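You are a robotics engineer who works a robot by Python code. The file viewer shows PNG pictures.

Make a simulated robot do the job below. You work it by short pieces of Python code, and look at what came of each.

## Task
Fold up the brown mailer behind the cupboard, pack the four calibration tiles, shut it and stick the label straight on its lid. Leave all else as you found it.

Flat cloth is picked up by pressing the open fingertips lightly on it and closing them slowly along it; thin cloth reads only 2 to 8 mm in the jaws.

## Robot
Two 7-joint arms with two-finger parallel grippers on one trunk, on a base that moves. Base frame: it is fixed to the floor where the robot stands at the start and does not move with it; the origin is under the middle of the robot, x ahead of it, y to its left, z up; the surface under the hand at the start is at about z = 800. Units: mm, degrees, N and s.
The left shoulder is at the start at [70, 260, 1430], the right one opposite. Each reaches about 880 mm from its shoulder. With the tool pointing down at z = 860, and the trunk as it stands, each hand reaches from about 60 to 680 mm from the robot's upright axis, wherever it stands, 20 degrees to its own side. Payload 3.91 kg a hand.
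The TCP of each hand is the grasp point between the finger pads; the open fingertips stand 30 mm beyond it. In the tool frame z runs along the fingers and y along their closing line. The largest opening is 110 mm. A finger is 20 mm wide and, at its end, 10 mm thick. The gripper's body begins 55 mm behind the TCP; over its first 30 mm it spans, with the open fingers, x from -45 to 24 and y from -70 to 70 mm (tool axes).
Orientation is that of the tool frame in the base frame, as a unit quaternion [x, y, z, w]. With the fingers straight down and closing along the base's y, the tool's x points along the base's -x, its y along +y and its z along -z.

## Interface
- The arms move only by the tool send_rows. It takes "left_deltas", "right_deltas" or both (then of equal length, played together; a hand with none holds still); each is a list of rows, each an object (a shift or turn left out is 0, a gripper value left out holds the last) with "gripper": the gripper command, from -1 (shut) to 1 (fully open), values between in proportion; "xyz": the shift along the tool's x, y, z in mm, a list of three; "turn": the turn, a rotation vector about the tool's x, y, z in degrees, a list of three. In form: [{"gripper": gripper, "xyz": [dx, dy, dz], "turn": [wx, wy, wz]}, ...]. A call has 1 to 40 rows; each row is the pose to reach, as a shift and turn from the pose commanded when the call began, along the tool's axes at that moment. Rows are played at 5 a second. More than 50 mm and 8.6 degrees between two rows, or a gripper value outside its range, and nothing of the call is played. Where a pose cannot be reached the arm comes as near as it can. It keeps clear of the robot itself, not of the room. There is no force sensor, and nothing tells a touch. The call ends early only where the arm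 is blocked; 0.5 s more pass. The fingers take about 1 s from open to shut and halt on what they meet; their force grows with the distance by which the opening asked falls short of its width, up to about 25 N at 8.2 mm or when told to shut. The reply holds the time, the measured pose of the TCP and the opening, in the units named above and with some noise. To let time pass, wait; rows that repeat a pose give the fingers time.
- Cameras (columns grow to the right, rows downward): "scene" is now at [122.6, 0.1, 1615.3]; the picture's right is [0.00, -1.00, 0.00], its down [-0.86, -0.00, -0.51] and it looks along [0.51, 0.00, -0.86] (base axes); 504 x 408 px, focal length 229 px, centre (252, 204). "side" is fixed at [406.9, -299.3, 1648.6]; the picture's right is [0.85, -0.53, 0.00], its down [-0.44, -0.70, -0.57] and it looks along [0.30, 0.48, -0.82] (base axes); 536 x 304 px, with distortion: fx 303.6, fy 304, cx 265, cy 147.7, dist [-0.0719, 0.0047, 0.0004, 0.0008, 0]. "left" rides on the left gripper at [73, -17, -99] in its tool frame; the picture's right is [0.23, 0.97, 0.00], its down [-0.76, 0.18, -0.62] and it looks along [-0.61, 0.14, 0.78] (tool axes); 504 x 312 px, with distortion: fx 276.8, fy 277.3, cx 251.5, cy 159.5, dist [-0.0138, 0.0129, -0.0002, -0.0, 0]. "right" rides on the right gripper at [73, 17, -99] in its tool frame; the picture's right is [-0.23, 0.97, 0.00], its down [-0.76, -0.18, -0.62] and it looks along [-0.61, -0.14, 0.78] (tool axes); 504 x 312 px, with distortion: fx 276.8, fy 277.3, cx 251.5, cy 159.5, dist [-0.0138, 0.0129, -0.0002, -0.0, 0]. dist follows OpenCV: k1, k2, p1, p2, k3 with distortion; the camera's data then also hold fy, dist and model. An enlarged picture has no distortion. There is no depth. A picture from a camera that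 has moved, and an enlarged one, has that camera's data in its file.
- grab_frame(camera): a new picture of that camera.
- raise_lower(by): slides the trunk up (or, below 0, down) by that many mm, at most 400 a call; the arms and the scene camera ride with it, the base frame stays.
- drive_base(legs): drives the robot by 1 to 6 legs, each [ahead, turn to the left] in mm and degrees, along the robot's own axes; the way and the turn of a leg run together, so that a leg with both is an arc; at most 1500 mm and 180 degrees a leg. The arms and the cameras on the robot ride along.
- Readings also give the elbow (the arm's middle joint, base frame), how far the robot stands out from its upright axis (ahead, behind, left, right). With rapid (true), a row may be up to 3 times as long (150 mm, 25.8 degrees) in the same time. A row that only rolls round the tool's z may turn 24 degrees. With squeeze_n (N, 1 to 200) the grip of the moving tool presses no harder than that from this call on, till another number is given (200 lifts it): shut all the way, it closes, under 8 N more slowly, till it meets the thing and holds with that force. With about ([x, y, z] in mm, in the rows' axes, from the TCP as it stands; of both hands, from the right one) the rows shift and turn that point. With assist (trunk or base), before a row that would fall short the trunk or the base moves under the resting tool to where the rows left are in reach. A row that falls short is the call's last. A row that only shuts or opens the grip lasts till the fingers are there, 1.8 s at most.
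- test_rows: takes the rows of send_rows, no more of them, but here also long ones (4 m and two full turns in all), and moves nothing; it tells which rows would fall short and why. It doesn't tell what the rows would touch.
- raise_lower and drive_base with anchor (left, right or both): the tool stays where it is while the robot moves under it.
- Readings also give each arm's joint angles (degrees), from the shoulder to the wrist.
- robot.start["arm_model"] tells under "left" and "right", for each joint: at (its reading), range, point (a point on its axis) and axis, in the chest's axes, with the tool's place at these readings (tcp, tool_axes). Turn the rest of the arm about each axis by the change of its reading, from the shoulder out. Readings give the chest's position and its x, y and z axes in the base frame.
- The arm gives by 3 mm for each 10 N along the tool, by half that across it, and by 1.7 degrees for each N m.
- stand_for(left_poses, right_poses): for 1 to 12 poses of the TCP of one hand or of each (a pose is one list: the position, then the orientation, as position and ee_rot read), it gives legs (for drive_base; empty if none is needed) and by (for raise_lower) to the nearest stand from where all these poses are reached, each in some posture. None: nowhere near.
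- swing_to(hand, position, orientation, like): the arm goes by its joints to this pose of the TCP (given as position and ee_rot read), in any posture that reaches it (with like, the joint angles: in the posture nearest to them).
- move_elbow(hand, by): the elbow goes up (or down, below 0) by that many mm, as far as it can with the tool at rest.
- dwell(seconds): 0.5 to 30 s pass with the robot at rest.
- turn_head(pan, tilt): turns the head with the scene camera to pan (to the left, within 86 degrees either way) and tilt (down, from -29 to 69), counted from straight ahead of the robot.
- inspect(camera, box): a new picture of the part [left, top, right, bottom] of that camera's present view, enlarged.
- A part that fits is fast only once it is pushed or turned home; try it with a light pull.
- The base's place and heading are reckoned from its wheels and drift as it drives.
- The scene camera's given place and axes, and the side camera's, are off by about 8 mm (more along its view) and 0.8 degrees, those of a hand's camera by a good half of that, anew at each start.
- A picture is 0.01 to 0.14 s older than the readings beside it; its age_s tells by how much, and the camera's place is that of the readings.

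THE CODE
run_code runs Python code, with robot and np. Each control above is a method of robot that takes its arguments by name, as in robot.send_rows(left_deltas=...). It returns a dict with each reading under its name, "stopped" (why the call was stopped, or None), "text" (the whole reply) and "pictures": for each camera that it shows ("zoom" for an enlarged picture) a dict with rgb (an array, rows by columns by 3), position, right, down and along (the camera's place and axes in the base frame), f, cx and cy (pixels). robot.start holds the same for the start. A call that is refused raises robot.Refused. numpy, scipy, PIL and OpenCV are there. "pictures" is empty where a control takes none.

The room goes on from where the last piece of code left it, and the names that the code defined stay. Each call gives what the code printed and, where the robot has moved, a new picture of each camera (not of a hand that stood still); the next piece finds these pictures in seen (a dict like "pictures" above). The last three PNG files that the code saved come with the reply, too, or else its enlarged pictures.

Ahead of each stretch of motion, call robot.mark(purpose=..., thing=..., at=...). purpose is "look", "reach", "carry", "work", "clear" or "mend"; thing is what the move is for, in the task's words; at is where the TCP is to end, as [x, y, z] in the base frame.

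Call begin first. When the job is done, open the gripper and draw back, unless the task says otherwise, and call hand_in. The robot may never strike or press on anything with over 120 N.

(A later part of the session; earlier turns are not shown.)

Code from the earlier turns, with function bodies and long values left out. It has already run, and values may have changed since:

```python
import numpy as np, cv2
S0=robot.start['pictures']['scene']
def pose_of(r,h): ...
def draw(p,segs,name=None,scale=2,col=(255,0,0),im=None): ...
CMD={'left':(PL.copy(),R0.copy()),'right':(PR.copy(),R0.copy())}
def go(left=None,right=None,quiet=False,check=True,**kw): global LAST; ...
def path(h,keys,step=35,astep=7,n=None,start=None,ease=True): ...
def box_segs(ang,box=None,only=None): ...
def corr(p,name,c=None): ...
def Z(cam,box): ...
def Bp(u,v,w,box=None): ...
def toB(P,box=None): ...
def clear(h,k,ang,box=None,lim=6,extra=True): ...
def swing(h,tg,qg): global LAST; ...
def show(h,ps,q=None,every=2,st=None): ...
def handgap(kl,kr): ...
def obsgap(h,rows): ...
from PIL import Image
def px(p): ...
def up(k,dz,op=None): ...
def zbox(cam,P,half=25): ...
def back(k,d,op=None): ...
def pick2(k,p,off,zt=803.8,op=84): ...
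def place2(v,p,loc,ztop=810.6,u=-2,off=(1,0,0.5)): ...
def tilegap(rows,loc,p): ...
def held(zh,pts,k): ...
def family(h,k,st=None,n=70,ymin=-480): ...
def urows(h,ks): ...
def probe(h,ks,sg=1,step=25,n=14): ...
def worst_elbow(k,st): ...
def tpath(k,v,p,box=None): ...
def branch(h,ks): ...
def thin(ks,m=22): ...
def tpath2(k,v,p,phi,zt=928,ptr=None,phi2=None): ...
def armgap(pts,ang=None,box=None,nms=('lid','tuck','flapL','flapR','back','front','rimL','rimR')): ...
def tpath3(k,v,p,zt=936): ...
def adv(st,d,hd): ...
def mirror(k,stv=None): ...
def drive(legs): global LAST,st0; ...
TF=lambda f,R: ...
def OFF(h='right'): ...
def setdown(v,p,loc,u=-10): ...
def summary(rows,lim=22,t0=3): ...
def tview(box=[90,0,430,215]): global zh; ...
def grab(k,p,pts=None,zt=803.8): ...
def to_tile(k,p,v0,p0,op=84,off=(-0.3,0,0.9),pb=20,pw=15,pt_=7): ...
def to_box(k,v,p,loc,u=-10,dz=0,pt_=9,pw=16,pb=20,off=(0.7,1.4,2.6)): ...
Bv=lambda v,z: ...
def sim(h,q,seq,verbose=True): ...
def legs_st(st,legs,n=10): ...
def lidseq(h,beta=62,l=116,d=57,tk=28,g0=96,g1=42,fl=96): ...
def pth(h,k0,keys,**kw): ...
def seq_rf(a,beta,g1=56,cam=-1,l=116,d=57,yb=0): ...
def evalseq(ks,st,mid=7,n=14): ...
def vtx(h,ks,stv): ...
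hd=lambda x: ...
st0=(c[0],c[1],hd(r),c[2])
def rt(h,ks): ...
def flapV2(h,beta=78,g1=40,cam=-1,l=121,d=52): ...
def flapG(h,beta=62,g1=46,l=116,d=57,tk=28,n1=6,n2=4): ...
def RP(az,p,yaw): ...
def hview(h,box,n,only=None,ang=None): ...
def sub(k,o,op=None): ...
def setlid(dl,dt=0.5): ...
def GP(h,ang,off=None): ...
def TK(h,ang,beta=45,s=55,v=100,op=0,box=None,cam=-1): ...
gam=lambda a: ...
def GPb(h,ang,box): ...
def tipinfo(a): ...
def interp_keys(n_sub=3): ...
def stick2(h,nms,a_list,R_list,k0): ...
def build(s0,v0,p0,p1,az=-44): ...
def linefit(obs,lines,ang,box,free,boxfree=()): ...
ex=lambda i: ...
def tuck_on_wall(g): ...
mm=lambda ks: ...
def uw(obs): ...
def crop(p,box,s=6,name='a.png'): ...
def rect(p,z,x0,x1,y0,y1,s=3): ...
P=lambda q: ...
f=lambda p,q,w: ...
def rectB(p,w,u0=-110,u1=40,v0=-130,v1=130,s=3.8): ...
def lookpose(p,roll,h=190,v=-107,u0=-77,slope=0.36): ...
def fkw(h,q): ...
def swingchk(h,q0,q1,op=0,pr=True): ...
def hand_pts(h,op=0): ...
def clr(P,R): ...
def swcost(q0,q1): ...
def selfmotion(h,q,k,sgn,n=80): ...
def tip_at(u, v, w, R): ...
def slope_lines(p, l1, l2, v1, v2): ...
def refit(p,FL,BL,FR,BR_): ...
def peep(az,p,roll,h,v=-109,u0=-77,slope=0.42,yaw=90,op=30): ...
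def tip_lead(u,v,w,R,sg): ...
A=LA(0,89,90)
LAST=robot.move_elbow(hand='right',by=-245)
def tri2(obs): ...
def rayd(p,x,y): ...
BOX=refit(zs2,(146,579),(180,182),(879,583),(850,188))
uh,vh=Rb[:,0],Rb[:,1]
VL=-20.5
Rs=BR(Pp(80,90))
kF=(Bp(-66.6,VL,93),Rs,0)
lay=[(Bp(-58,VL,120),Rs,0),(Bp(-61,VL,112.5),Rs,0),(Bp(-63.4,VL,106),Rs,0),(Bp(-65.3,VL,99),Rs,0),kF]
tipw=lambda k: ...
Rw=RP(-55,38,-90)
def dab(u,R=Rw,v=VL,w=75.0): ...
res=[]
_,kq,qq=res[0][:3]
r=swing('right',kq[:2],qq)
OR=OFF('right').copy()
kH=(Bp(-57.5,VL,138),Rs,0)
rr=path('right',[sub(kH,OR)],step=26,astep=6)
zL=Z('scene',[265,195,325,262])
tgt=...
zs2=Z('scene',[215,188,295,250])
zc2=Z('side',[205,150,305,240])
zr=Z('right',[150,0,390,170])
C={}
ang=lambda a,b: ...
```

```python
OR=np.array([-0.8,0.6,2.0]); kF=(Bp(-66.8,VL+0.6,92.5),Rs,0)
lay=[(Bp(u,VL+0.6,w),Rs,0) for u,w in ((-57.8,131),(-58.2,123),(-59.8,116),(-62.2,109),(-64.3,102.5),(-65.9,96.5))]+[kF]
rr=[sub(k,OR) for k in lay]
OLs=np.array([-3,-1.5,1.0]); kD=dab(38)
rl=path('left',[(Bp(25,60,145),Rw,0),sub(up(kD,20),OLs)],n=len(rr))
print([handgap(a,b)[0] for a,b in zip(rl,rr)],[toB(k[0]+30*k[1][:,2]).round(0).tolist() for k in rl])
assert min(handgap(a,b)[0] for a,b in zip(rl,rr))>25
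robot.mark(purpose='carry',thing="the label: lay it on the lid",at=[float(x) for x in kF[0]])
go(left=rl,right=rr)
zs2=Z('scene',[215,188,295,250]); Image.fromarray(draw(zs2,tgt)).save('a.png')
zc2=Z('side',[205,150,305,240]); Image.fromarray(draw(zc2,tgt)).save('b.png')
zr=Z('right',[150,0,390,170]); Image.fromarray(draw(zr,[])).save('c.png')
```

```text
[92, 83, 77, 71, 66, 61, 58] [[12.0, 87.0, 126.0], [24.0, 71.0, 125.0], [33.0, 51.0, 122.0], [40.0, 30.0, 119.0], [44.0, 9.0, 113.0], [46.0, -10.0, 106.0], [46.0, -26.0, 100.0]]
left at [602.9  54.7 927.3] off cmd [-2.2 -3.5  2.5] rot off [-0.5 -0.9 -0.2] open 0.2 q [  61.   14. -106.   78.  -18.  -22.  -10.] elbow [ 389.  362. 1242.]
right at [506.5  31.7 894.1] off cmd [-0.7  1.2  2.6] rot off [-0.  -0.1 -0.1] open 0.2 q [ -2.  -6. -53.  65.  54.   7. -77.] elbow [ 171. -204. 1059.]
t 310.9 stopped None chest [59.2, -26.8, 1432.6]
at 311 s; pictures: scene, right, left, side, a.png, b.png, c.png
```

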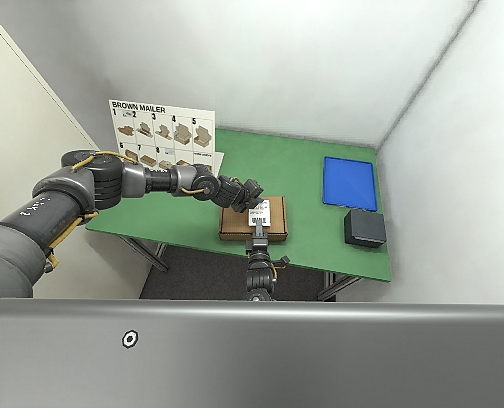

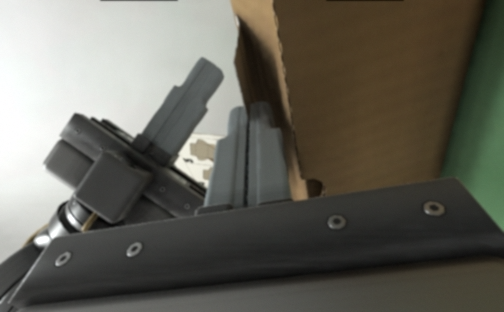

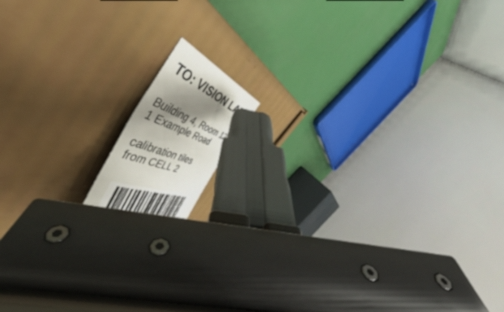

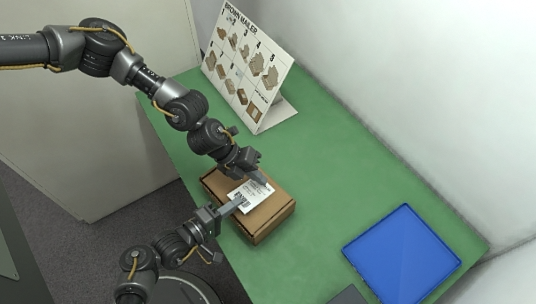

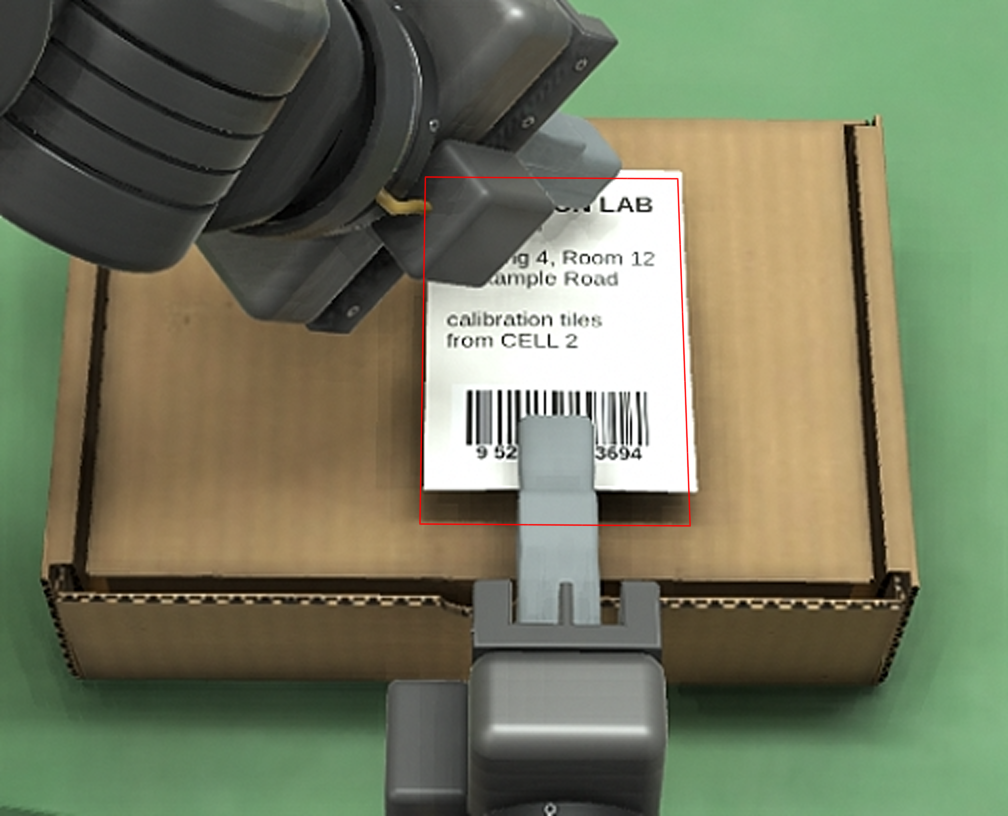

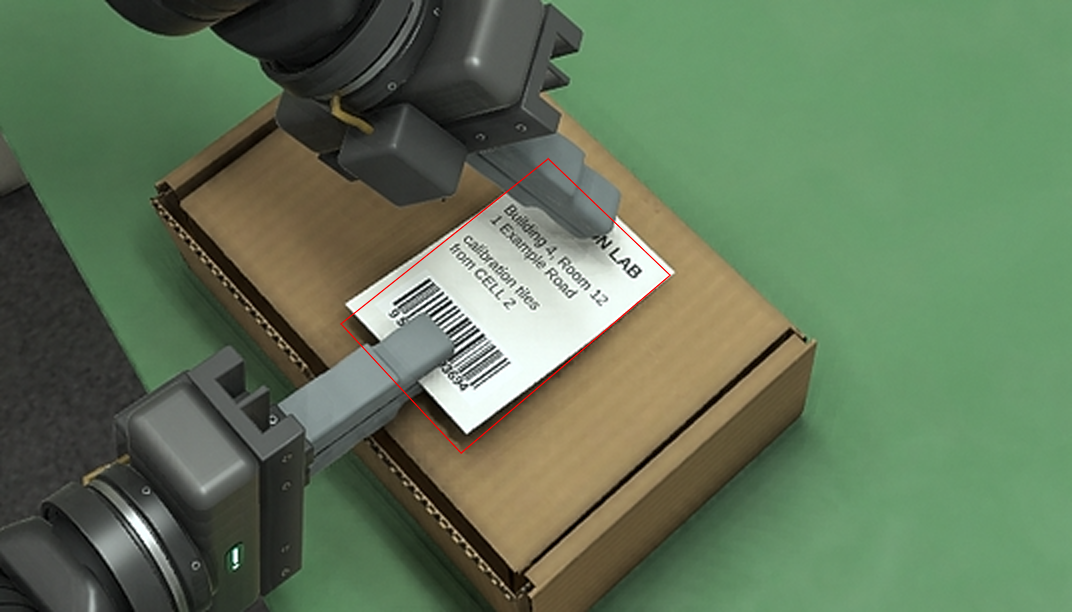

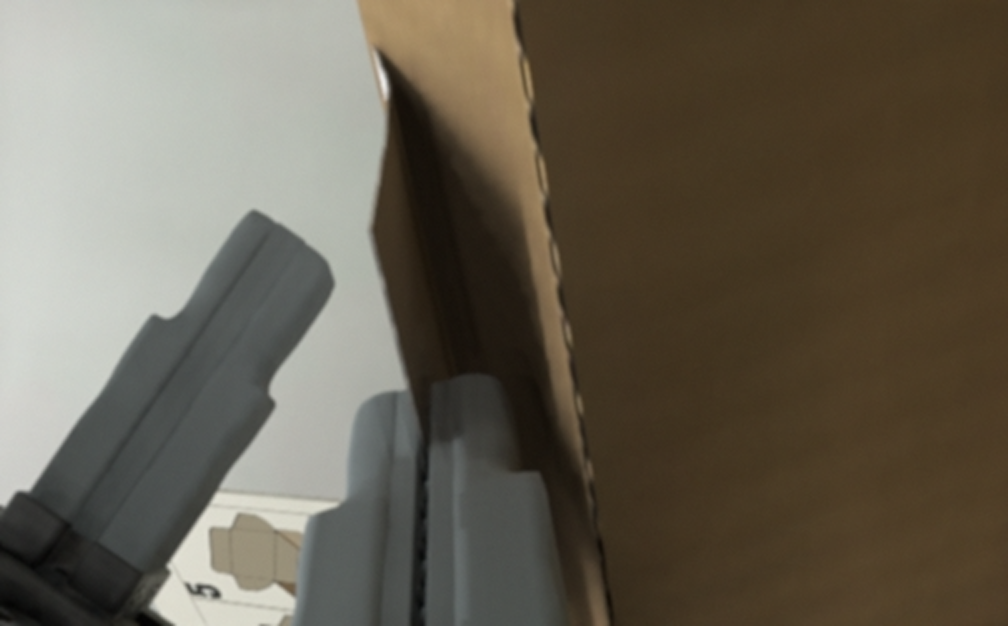

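```python
OLs=OFF('left').copy(); kD=dab(39)
rows=[sub(up(kD,d),OLs) for d in (6,-1,-5)]
robot.mark(purpose='work',thing="the label: press its far end on the lid",at=[float(x) for x in kD[0]])
go(left=rows); print('deflection',(OFF('left')-OLs).round(1))
zr=Z('right',[150,0,390,170]); Image.fromarray(draw(zr,[])).save('c.png')
zc2=Z('side',[205,150,305,240]); Image.fromarray(draw(zc2,tgt)).save('b.png')
```

```text
left at [601.2  57.8 905.6] off cmd [-4.1 -2.7  7.3] rot off [-0.5 -0.9 -0.2] open 0.2 q [  59.   13. -107.   74.  -16.  -20.  -12.] elbow [ 381.  353. 1231.]
right at [506.8  31.5 894.3] off cmd [-0.4  1.   2.8] rot off [-0.  -0.1 -0.1] open 0.2 q [ -2.  -6. -53.  65.  54.   7. -77.] elbow [ 168. -204. 1058.]
t 311.9 stopped None chest [57.5, -26.5, 1432.7]
deflection [-1.9  0.9  4.8]
at 312 s; pictures: scene, left, side, c.png, b.png
```

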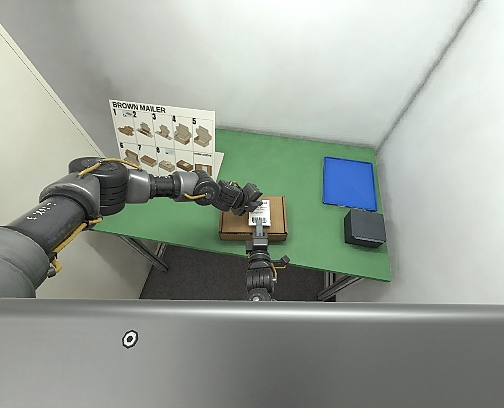

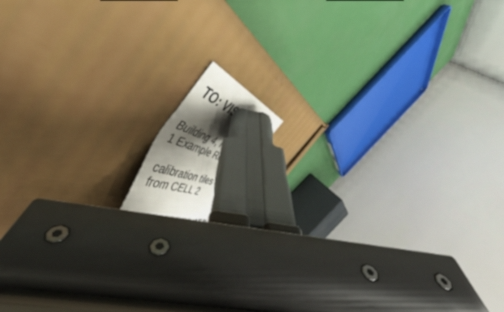

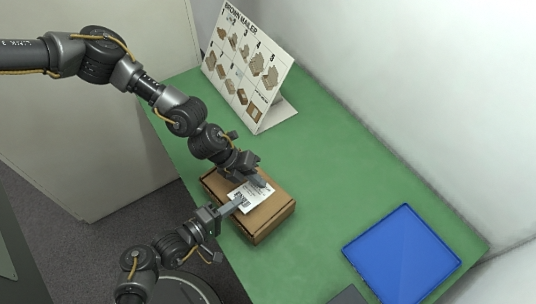

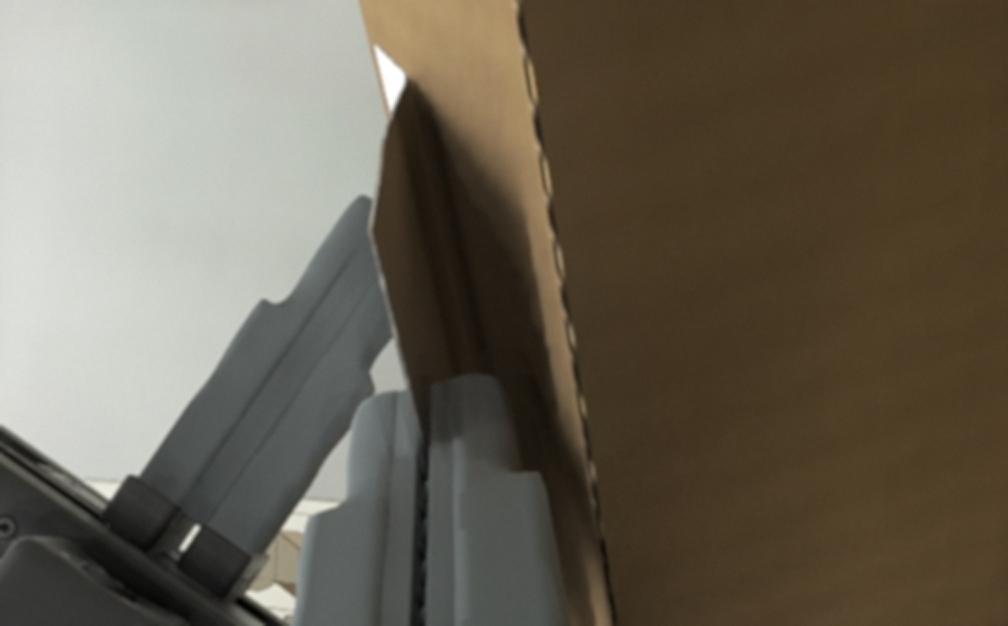

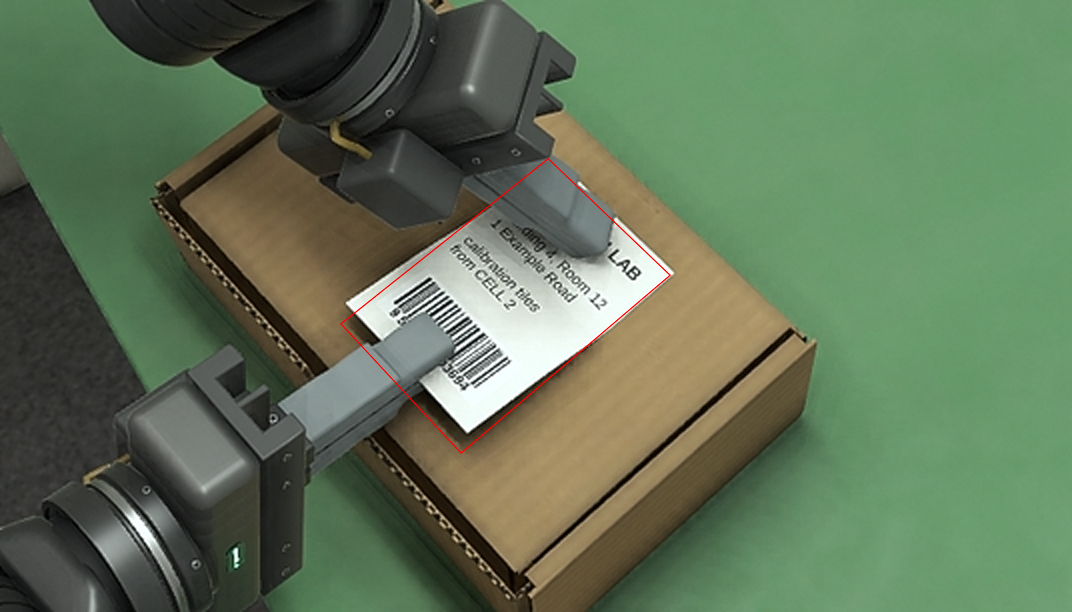

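```python
kc=(CMD['right'][0],CMD['right'][1])
robot.mark(purpose='clear',thing="the label",at=[float(x) for x in kc[0]-75*uh+[0,0,10]])
go(right=[(kc[0]+[0,0,2.5],kc[1],8)],quiet=True); print(LAST['right_opening'])
rows=[(kc[0]-d*uh+[0,0,z],kc[1],op) for d,z,op in ((7,3,8),(18,3.5,8),(32,4.5,8),(52,7,10),(75,10,16))]
go(right=rows)
zr=Z('right',[150,0,390,170]); Image.fromarray(draw(zr,[])).save('c.png')
zc2=Z('side',[205,150,305,240]); Image.fromarray(draw(zc2,tgt)).save('b.png')
zs2=Z('scene',[215,188,295,250]); Image.fromarray(draw(zs2,tgt)).save('a.png')
```

```text
8.1
left at [601.2  57.8 905.6] off cmd [-4.1 -2.7  7.3] rot off [-0.7 -1.1 -0.2] open 0.2 q [  59.   13. -107.   74.  -16.  -20.  -12.] elbow [ 384.  354. 1231.]
right at [434.2  17.5 903.9] off cmd [0.8 0.5 2.4] rot off [-0.2 -0.1 -0. ] open 16.2 q [-10.  -3. -59.  75.  60.   8. -80.] elbow [ 117. -232. 1058.]
t 314.8 stopped None chest [56.1, -26.9, 1431.0]
at 315 s; pictures: scene, right, side, c.png, b.png, a.png
```

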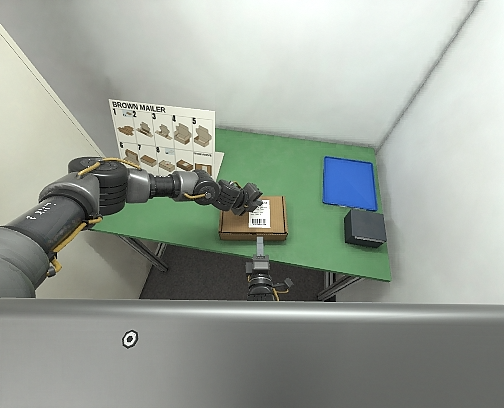

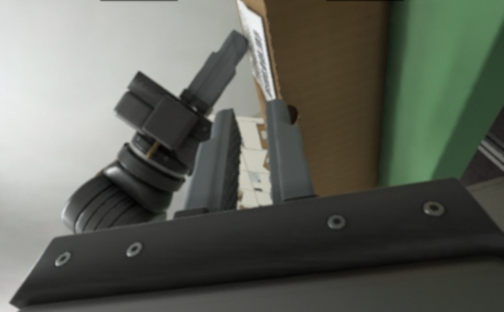

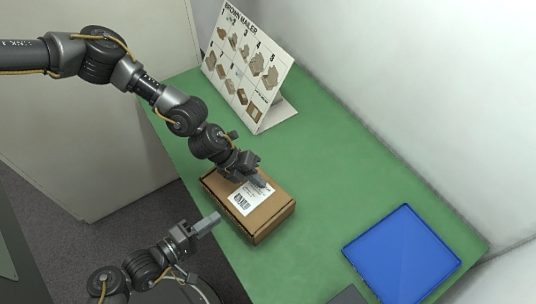

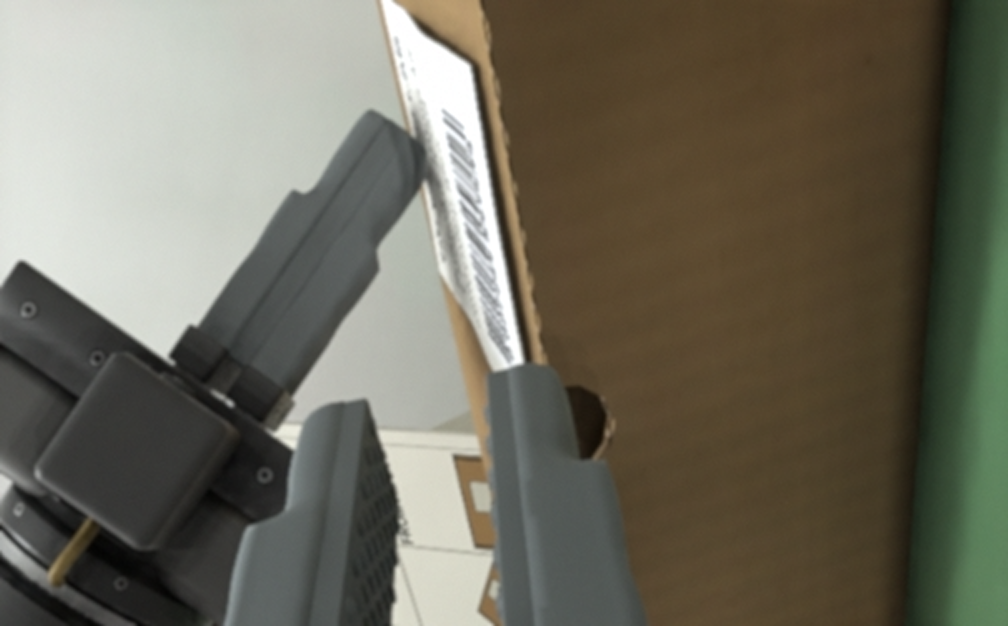

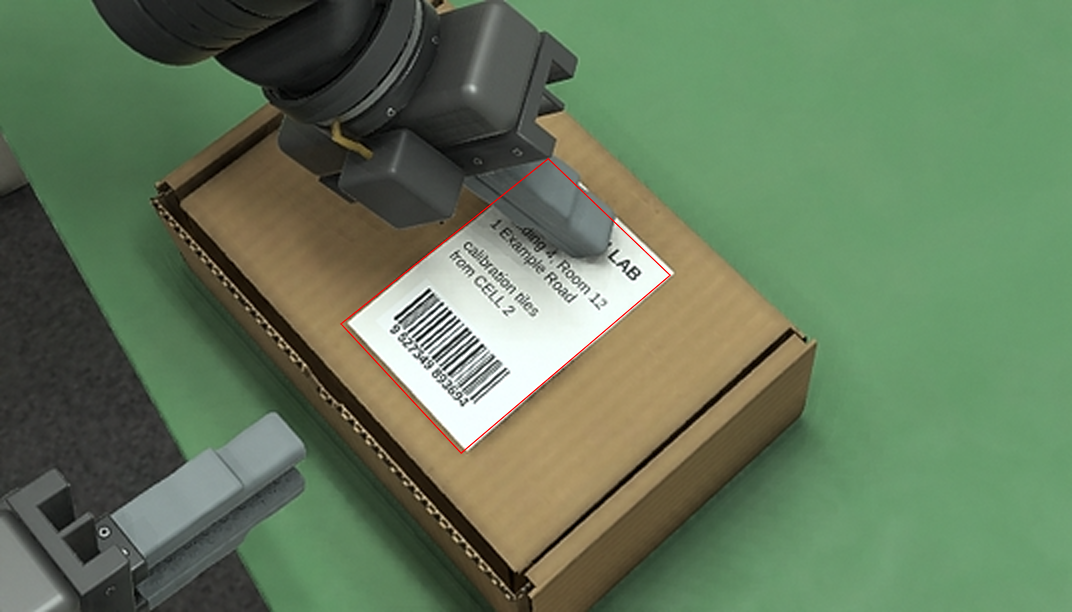

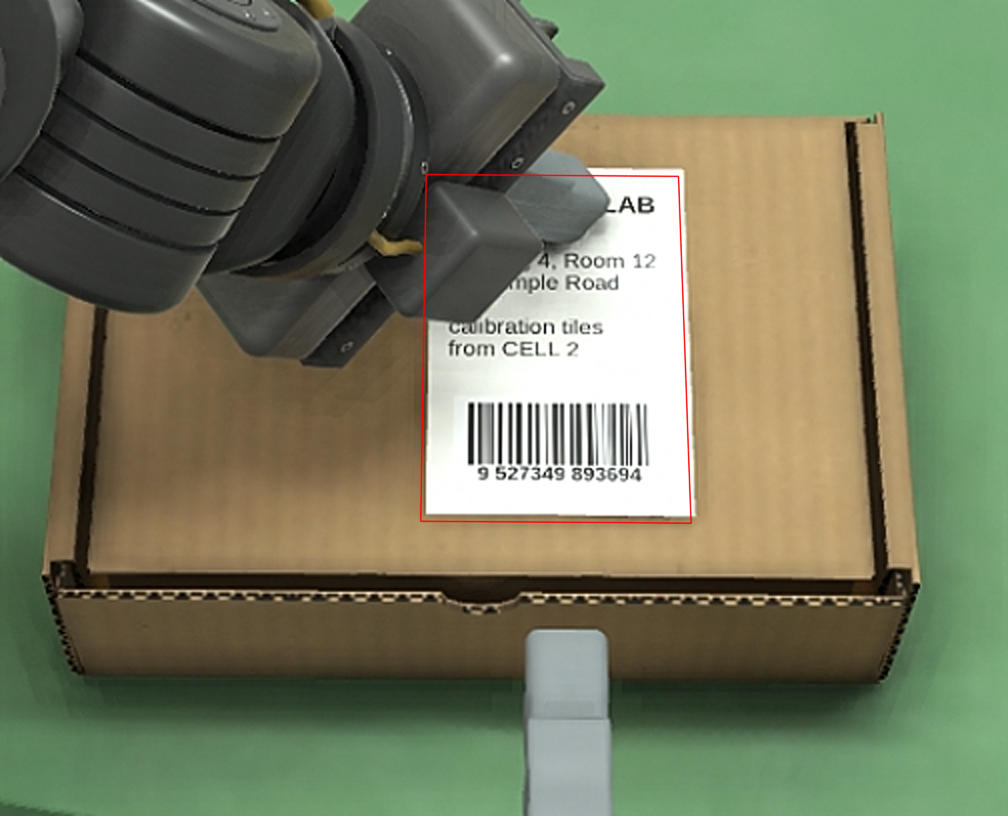

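```python
OLs=np.array([-2.6,-2.8,2.3]); rows=[]
def hop(u0,u1,dep):
    return [sub(up(dab(u0-3),7),OLs),sub(up(dab((u0+u1)/2),11),OLs),sub(up(dab(u1+1),6),OLs),sub(up(dab(u1),-1.5),OLs),sub(up(dab(u1),-dep),OLs)]
r1=hop(39,1,5.5); r2=hop(1,-37,7)
kr=(*pose_of(LAST,'right'),16); print(min(handgap(k,kr)[0] for k in r1+r2))
robot.mark(purpose='work',thing="the label: press its middle on the lid",at=[float(x) for x in dab(1)[0]])
go(left=r1); print('deflection',(OFF('left')-OLs).round(1))
robot.mark(purpose='work',thing="the label: press its near end on the lid",at=[float(x) for x in dab(-37)[0]])
go(left=r2); print('deflection',(OFF('left')-OLs).round(1))
zr=Z('right',[200,0,330,120]); Image.fromarray(draw(zr,[])).save('c.png')
zc2=Z('side',[205,150,305,240]); Image.fromarray(draw(zc2,tgt)).save('b.png')
```

```text
33
left at [566.8  48.8 904.4] off cmd [-1.5 -4.1  6.4] rot off [-0.5 -0.8 -0.1] open 0.2 q [  58.   15. -108.   81.  -15.  -26.  -12.] elbow [ 374.  364. 1224.]
right at [434.1  17.4 903.8] off cmd [0.7 0.4 2.3] rot off [-0.2 -0.1 -0. ] open 16.2 q [-10.  -3. -59.  75.  60.   8. -80.] elbow [ 118. -231. 1056.]
t 316.2 stopped None chest [56.2, -27.2, 1431.5]
deflection [ 1.1 -1.3  4.1]
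left at [531.5  43.  903.2] off cmd [ 0.6 -3.1  6.7] rot off [-0.4 -1.  -0.2] open 0.2 q [  56.   17. -110.   88.  -12.  -32.  -12.] elbow [ 363.  376. 1219.]
right at [434.   17.5 903.6] off cmd [0.6 0.5 2.1] rot off [-0.2 -0.1 -0. ] open 16.2 q [-10.  -3. -59.  74.  60.   8. -80.] elbow [ 118. -231. 1056.]
t 317.6 stopped None chest [56.4, -26.5, 1432.4]
deflection [ 3.2 -0.3  4.4]
at 318 s; pictures: scene, left, side, c.png, b.png
```

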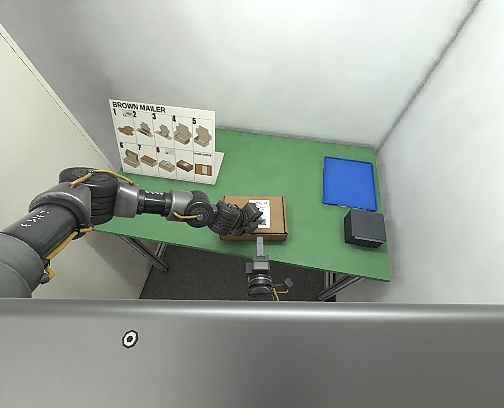

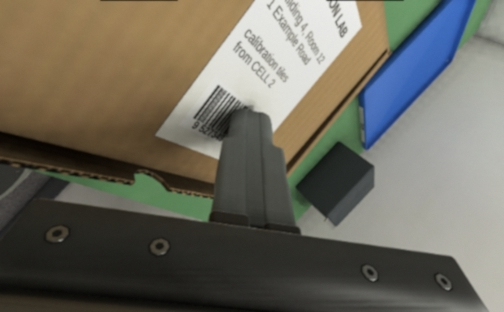

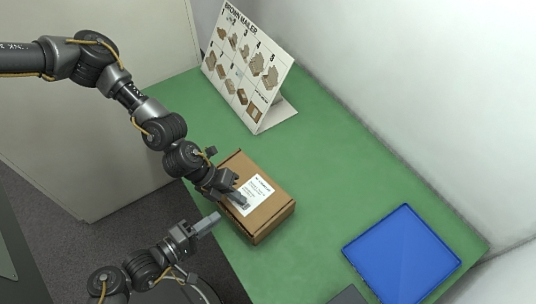

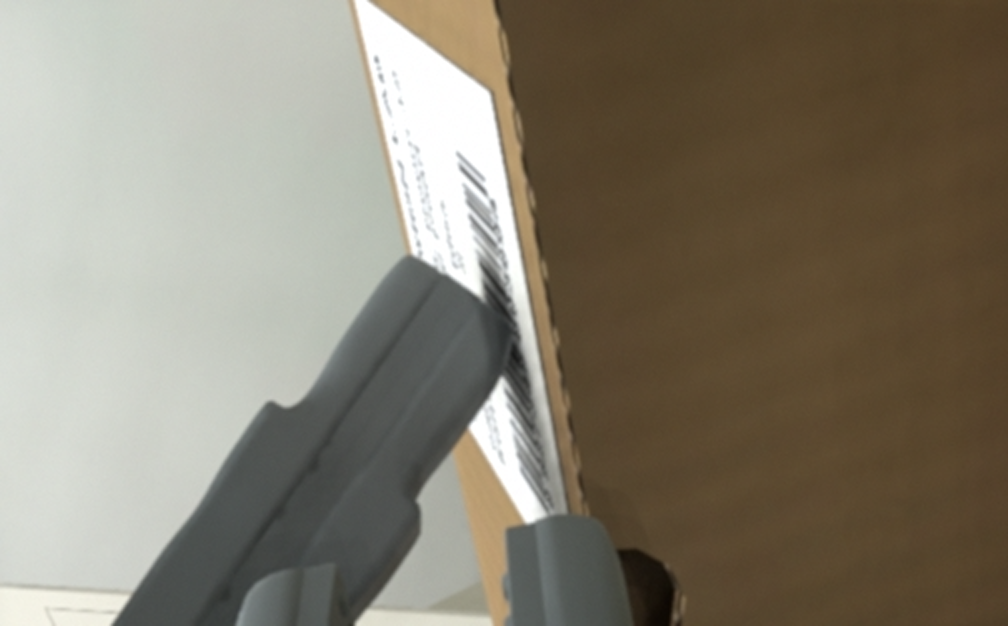

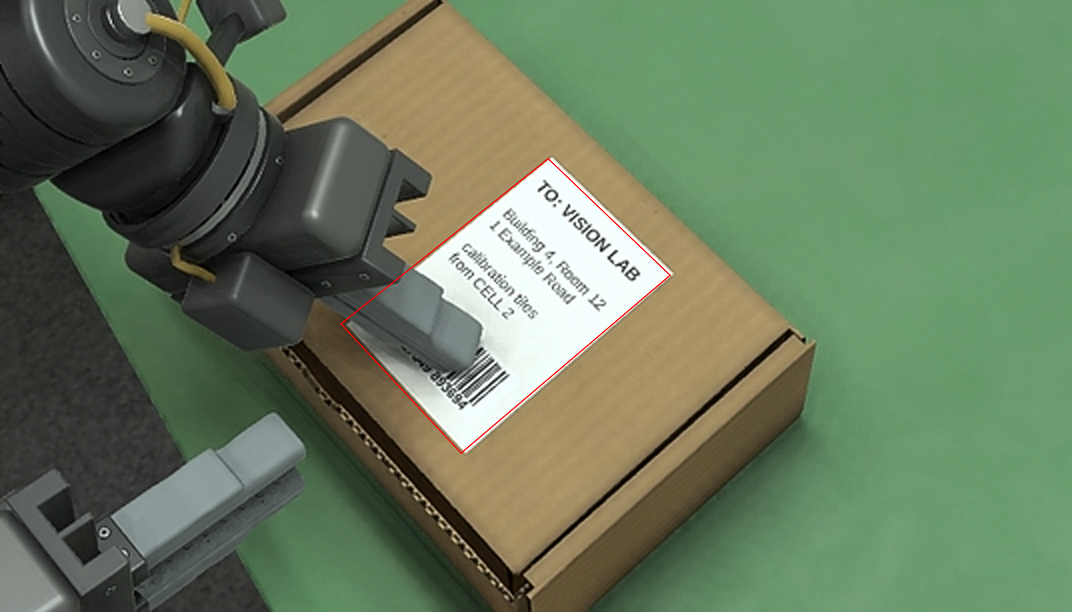

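```python
kc=(CMD['left'][0],CMD['left'][1],0); bc=toB(kc[0]); kcr=(CMD['right'][0],CMD['right'][1],16)
rl=path('left',[(Bp(bc[0],bc[1]+3,bc[2]+30),kc[1],0),(Bp(-50,90,185),kc[1],40),(Bp(-70,200,230),kc[1],90)],step=38)
kR=(kcr[0]-28*uh-42*vh+[0,0,14],kcr[1],90)
rr=path('right',[kR],n=len(rl))
print(len(rl),[worst_elbow(k,st0) for k in rr[::2]+[kR]],min(handgap(a,b)[0] for a,b in zip(rl,rr)),clear('right',kR,A,lim=40),obsgap('left',rl)['card'])
assert min(worst_elbow(k,st0) for k in rr)>-402
robot.mark(purpose='clear',thing="the labelled mailer",at=[float(x) for x in rl[-1][0]])
go(left=rl,right=rr)
zs2=Z('scene',[212,188,295,250]); Image.fromarray(draw(zs2,[])).save('a.png')
zc2=Z('side',[195,143,305,250]); Image.fromarray(draw(zc2,[])).save('b.png')
zr=zbox('right',[Bp(u,v,76) for u in (-78,78) for v in (-70,30)],half=14); Image.fromarray(draw(zr,[])).save('c.png')
```

```text
9 [-306, -317, -330, -342, -352, -352] 51 [] (175, 'cam')
left at [ 459.6  245.9 1029.9] off cmd [-4.2 -0.9 -1.1] rot off [-0.1 -0.6  0. ] open 90.4 q [  68.   54. -108.  121.  -20.  -27.  -14.] elbow [ 255.  564. 1331.]
right at [412.8 -29.2 916.4] off cmd [-0.6  0.1  0.9] rot off [-0.2  0.2  0. ] open 90.0 q [-14.   4. -60.  86.  61.   6. -82.] elbow [  96. -284. 1059.]
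t 320.5 stopped None chest [58.6, -26.6, 1430.4]
at 320 s; pictures: scene, right, left, side, a.png, b.png, c.png
```

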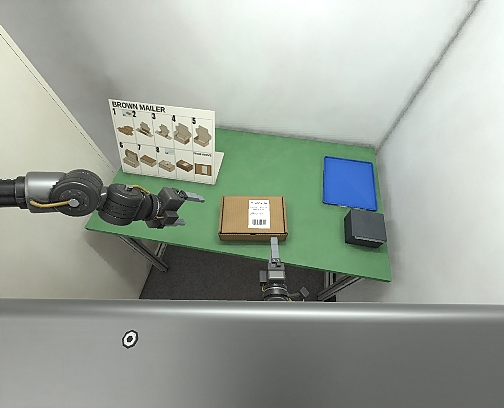

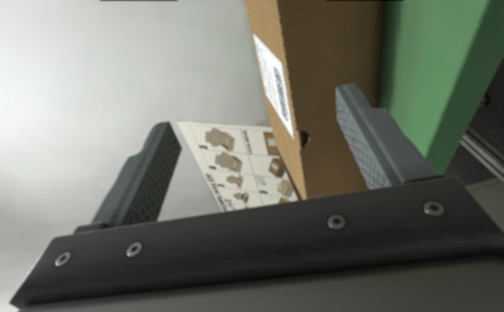

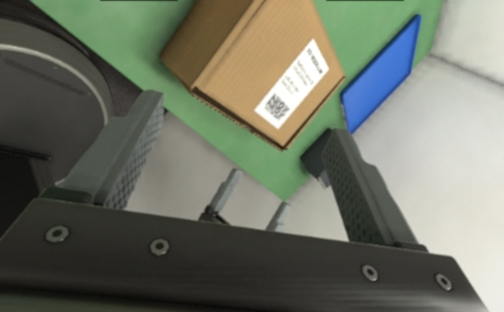

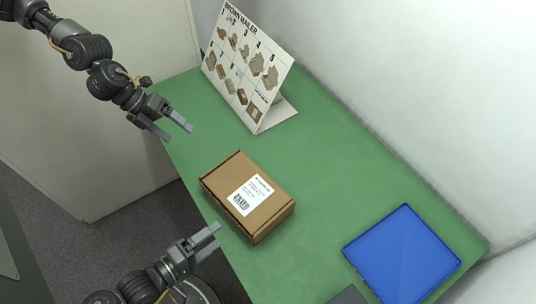

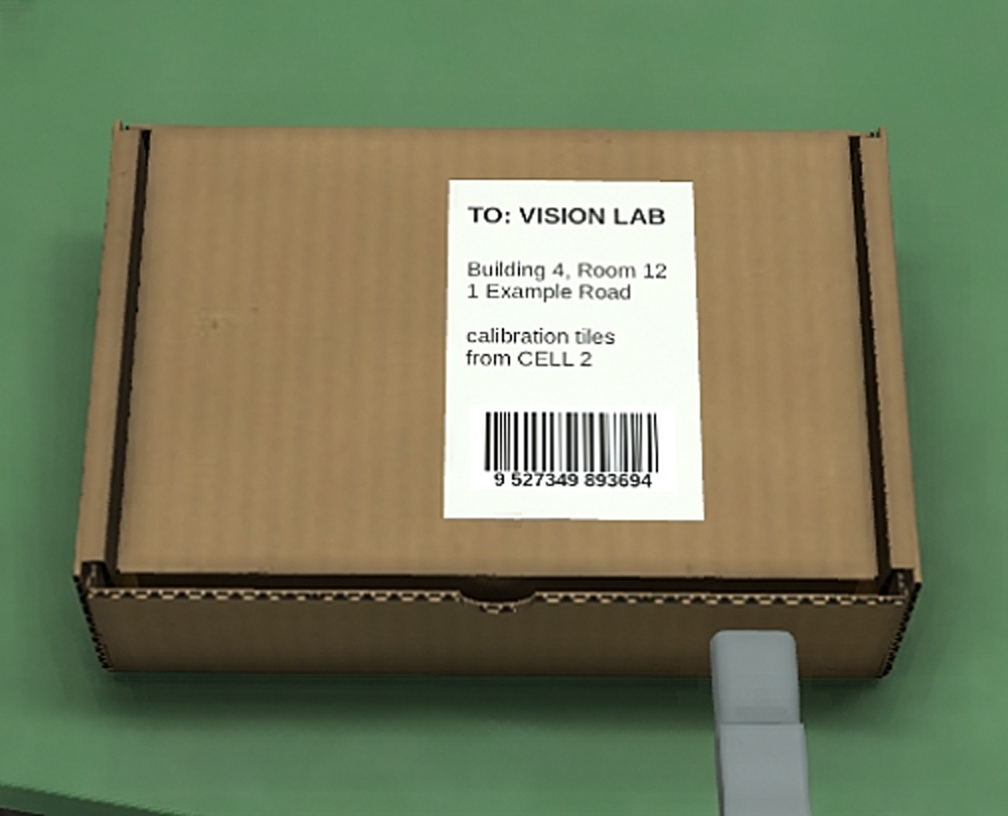

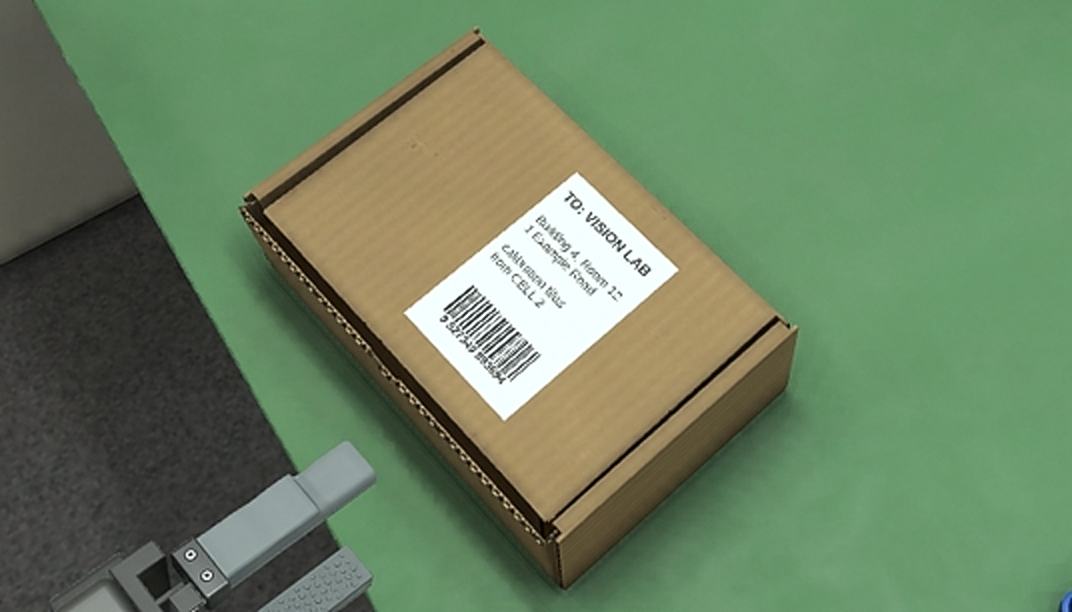

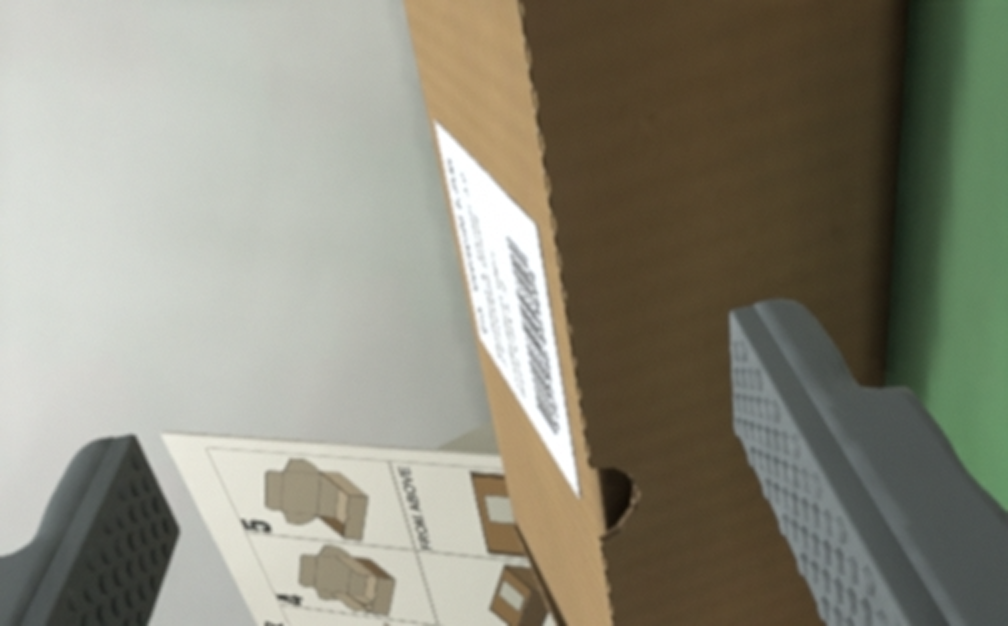

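```python
zA=Z('side',[195,143,255,190])
LAST=robot.dwell(seconds=5)
zB=Z('side',[195,143,255,190]); Image.fromarray(draw(zB,[])).save('b.png')
d_=np.abs(cv2.GaussianBlur(zA['rgb'],(5,5),0).astype(int)-cv2.GaussianBlur(zB['rgb'],(5,5),0)).max(2); print('change over 5 s: pixels',(d_>25).sum())
zs2=Z('scene',[212,188,295,250]); im=rectB(zs2,75,-100,100,-135,135,s=3.7); 
g=rectB(zs2,75,-100,100,-135,135,s=3.7); m=((g[...,2]>190)&(g[...,0]>190)).astype(np.uint8); m=cv2.morphologyEx(m,cv2.MORPH_CLOSE,np.ones((25,25),np.uint8))
c=max(cv2.findContours(m,cv2.RETR_EXTERNAL,cv2.CHAIN_APPROX_NONE)[0],key=cv2.contourArea); (cx,cy),(w_,h_),an=cv2.minAreaRect(c)
print('label centre u,v',round(100-cy/3.7,1),round(135-cx/3.7,1),'size',round(w_/3.7,1),round(h_/3.7,1),'angle',round((an+45)%90-45,2))
Image.fromarray(im).save('a.png')
now=corr(robot.grab_frame(camera='scene')['pictures']['scene'],'scene')
both=np.hstack([rect(S0,803,420,1000,-470,720,s=0.6),rect(now,803,420,1000,-470,720,s=0.6)]); Image.fromarray(both).save('c.png')
```

```text
change over 5 s: pixels 0
label centre u,v -0.5 -21.2 size 75.9 115.1 angle 0.18
at 325 s; pictures: scene, side, b.png, a.png, c.png
```

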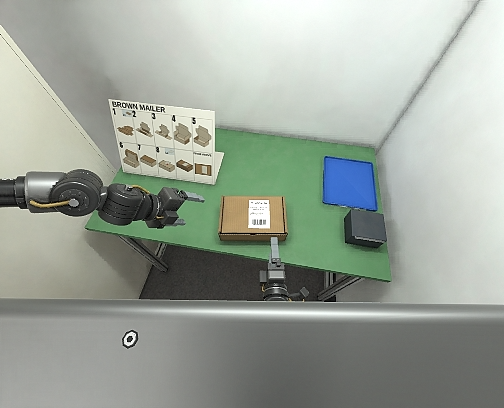

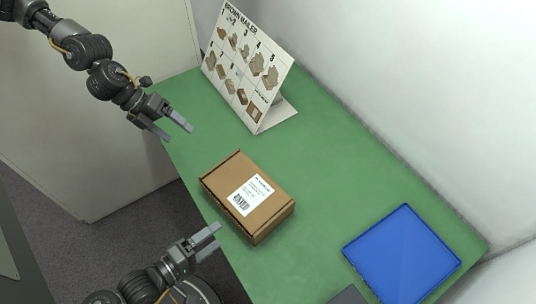

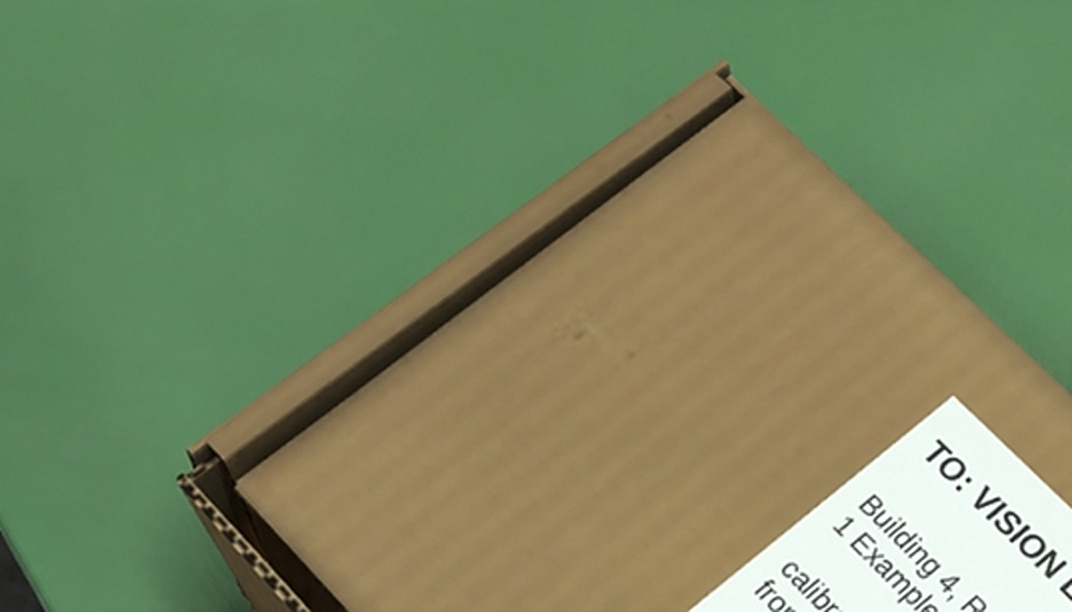

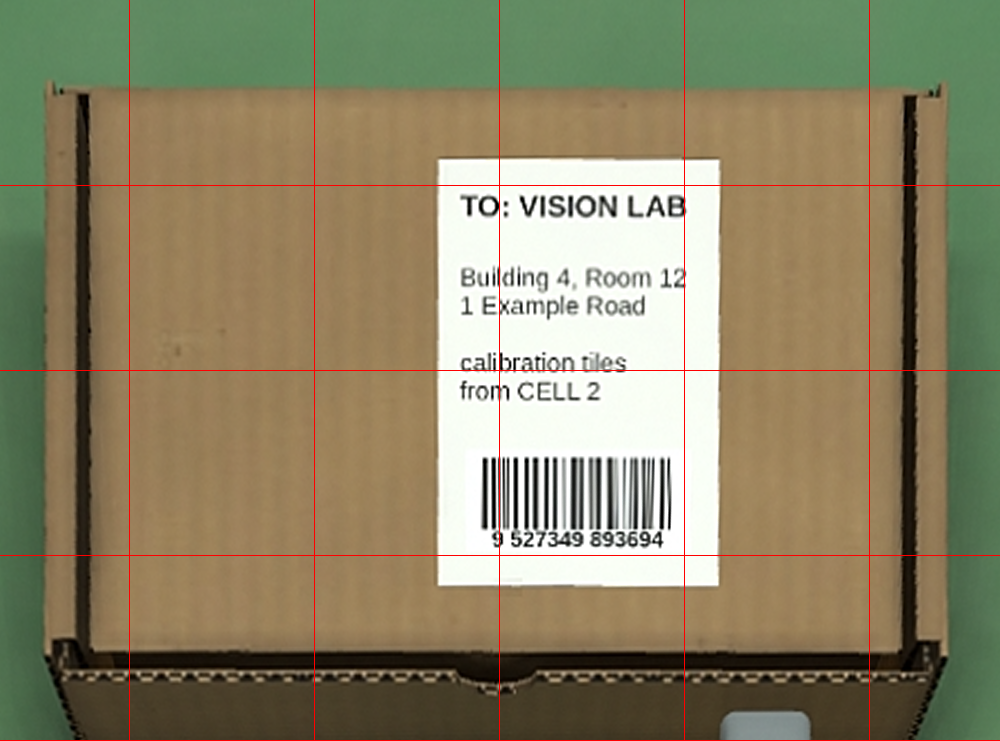

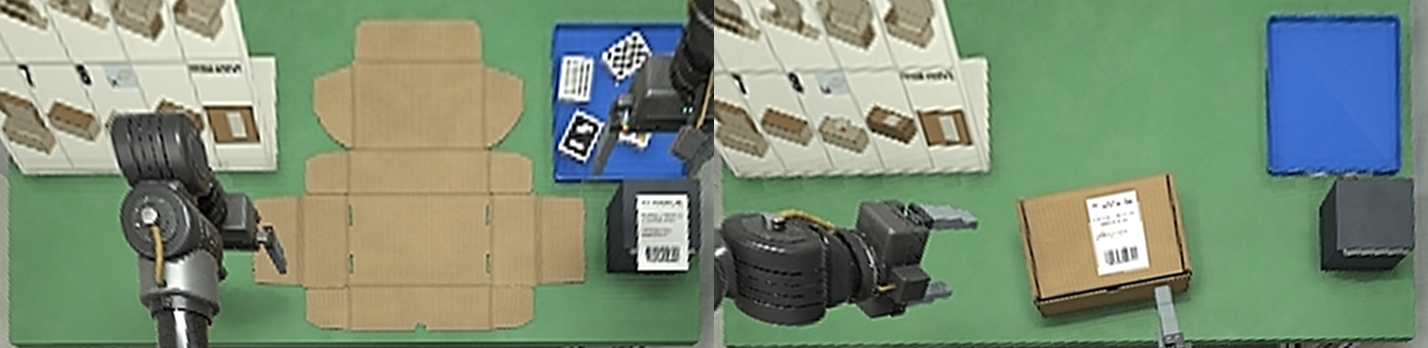

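Request:
hand_in()

```text
Handed in.
```

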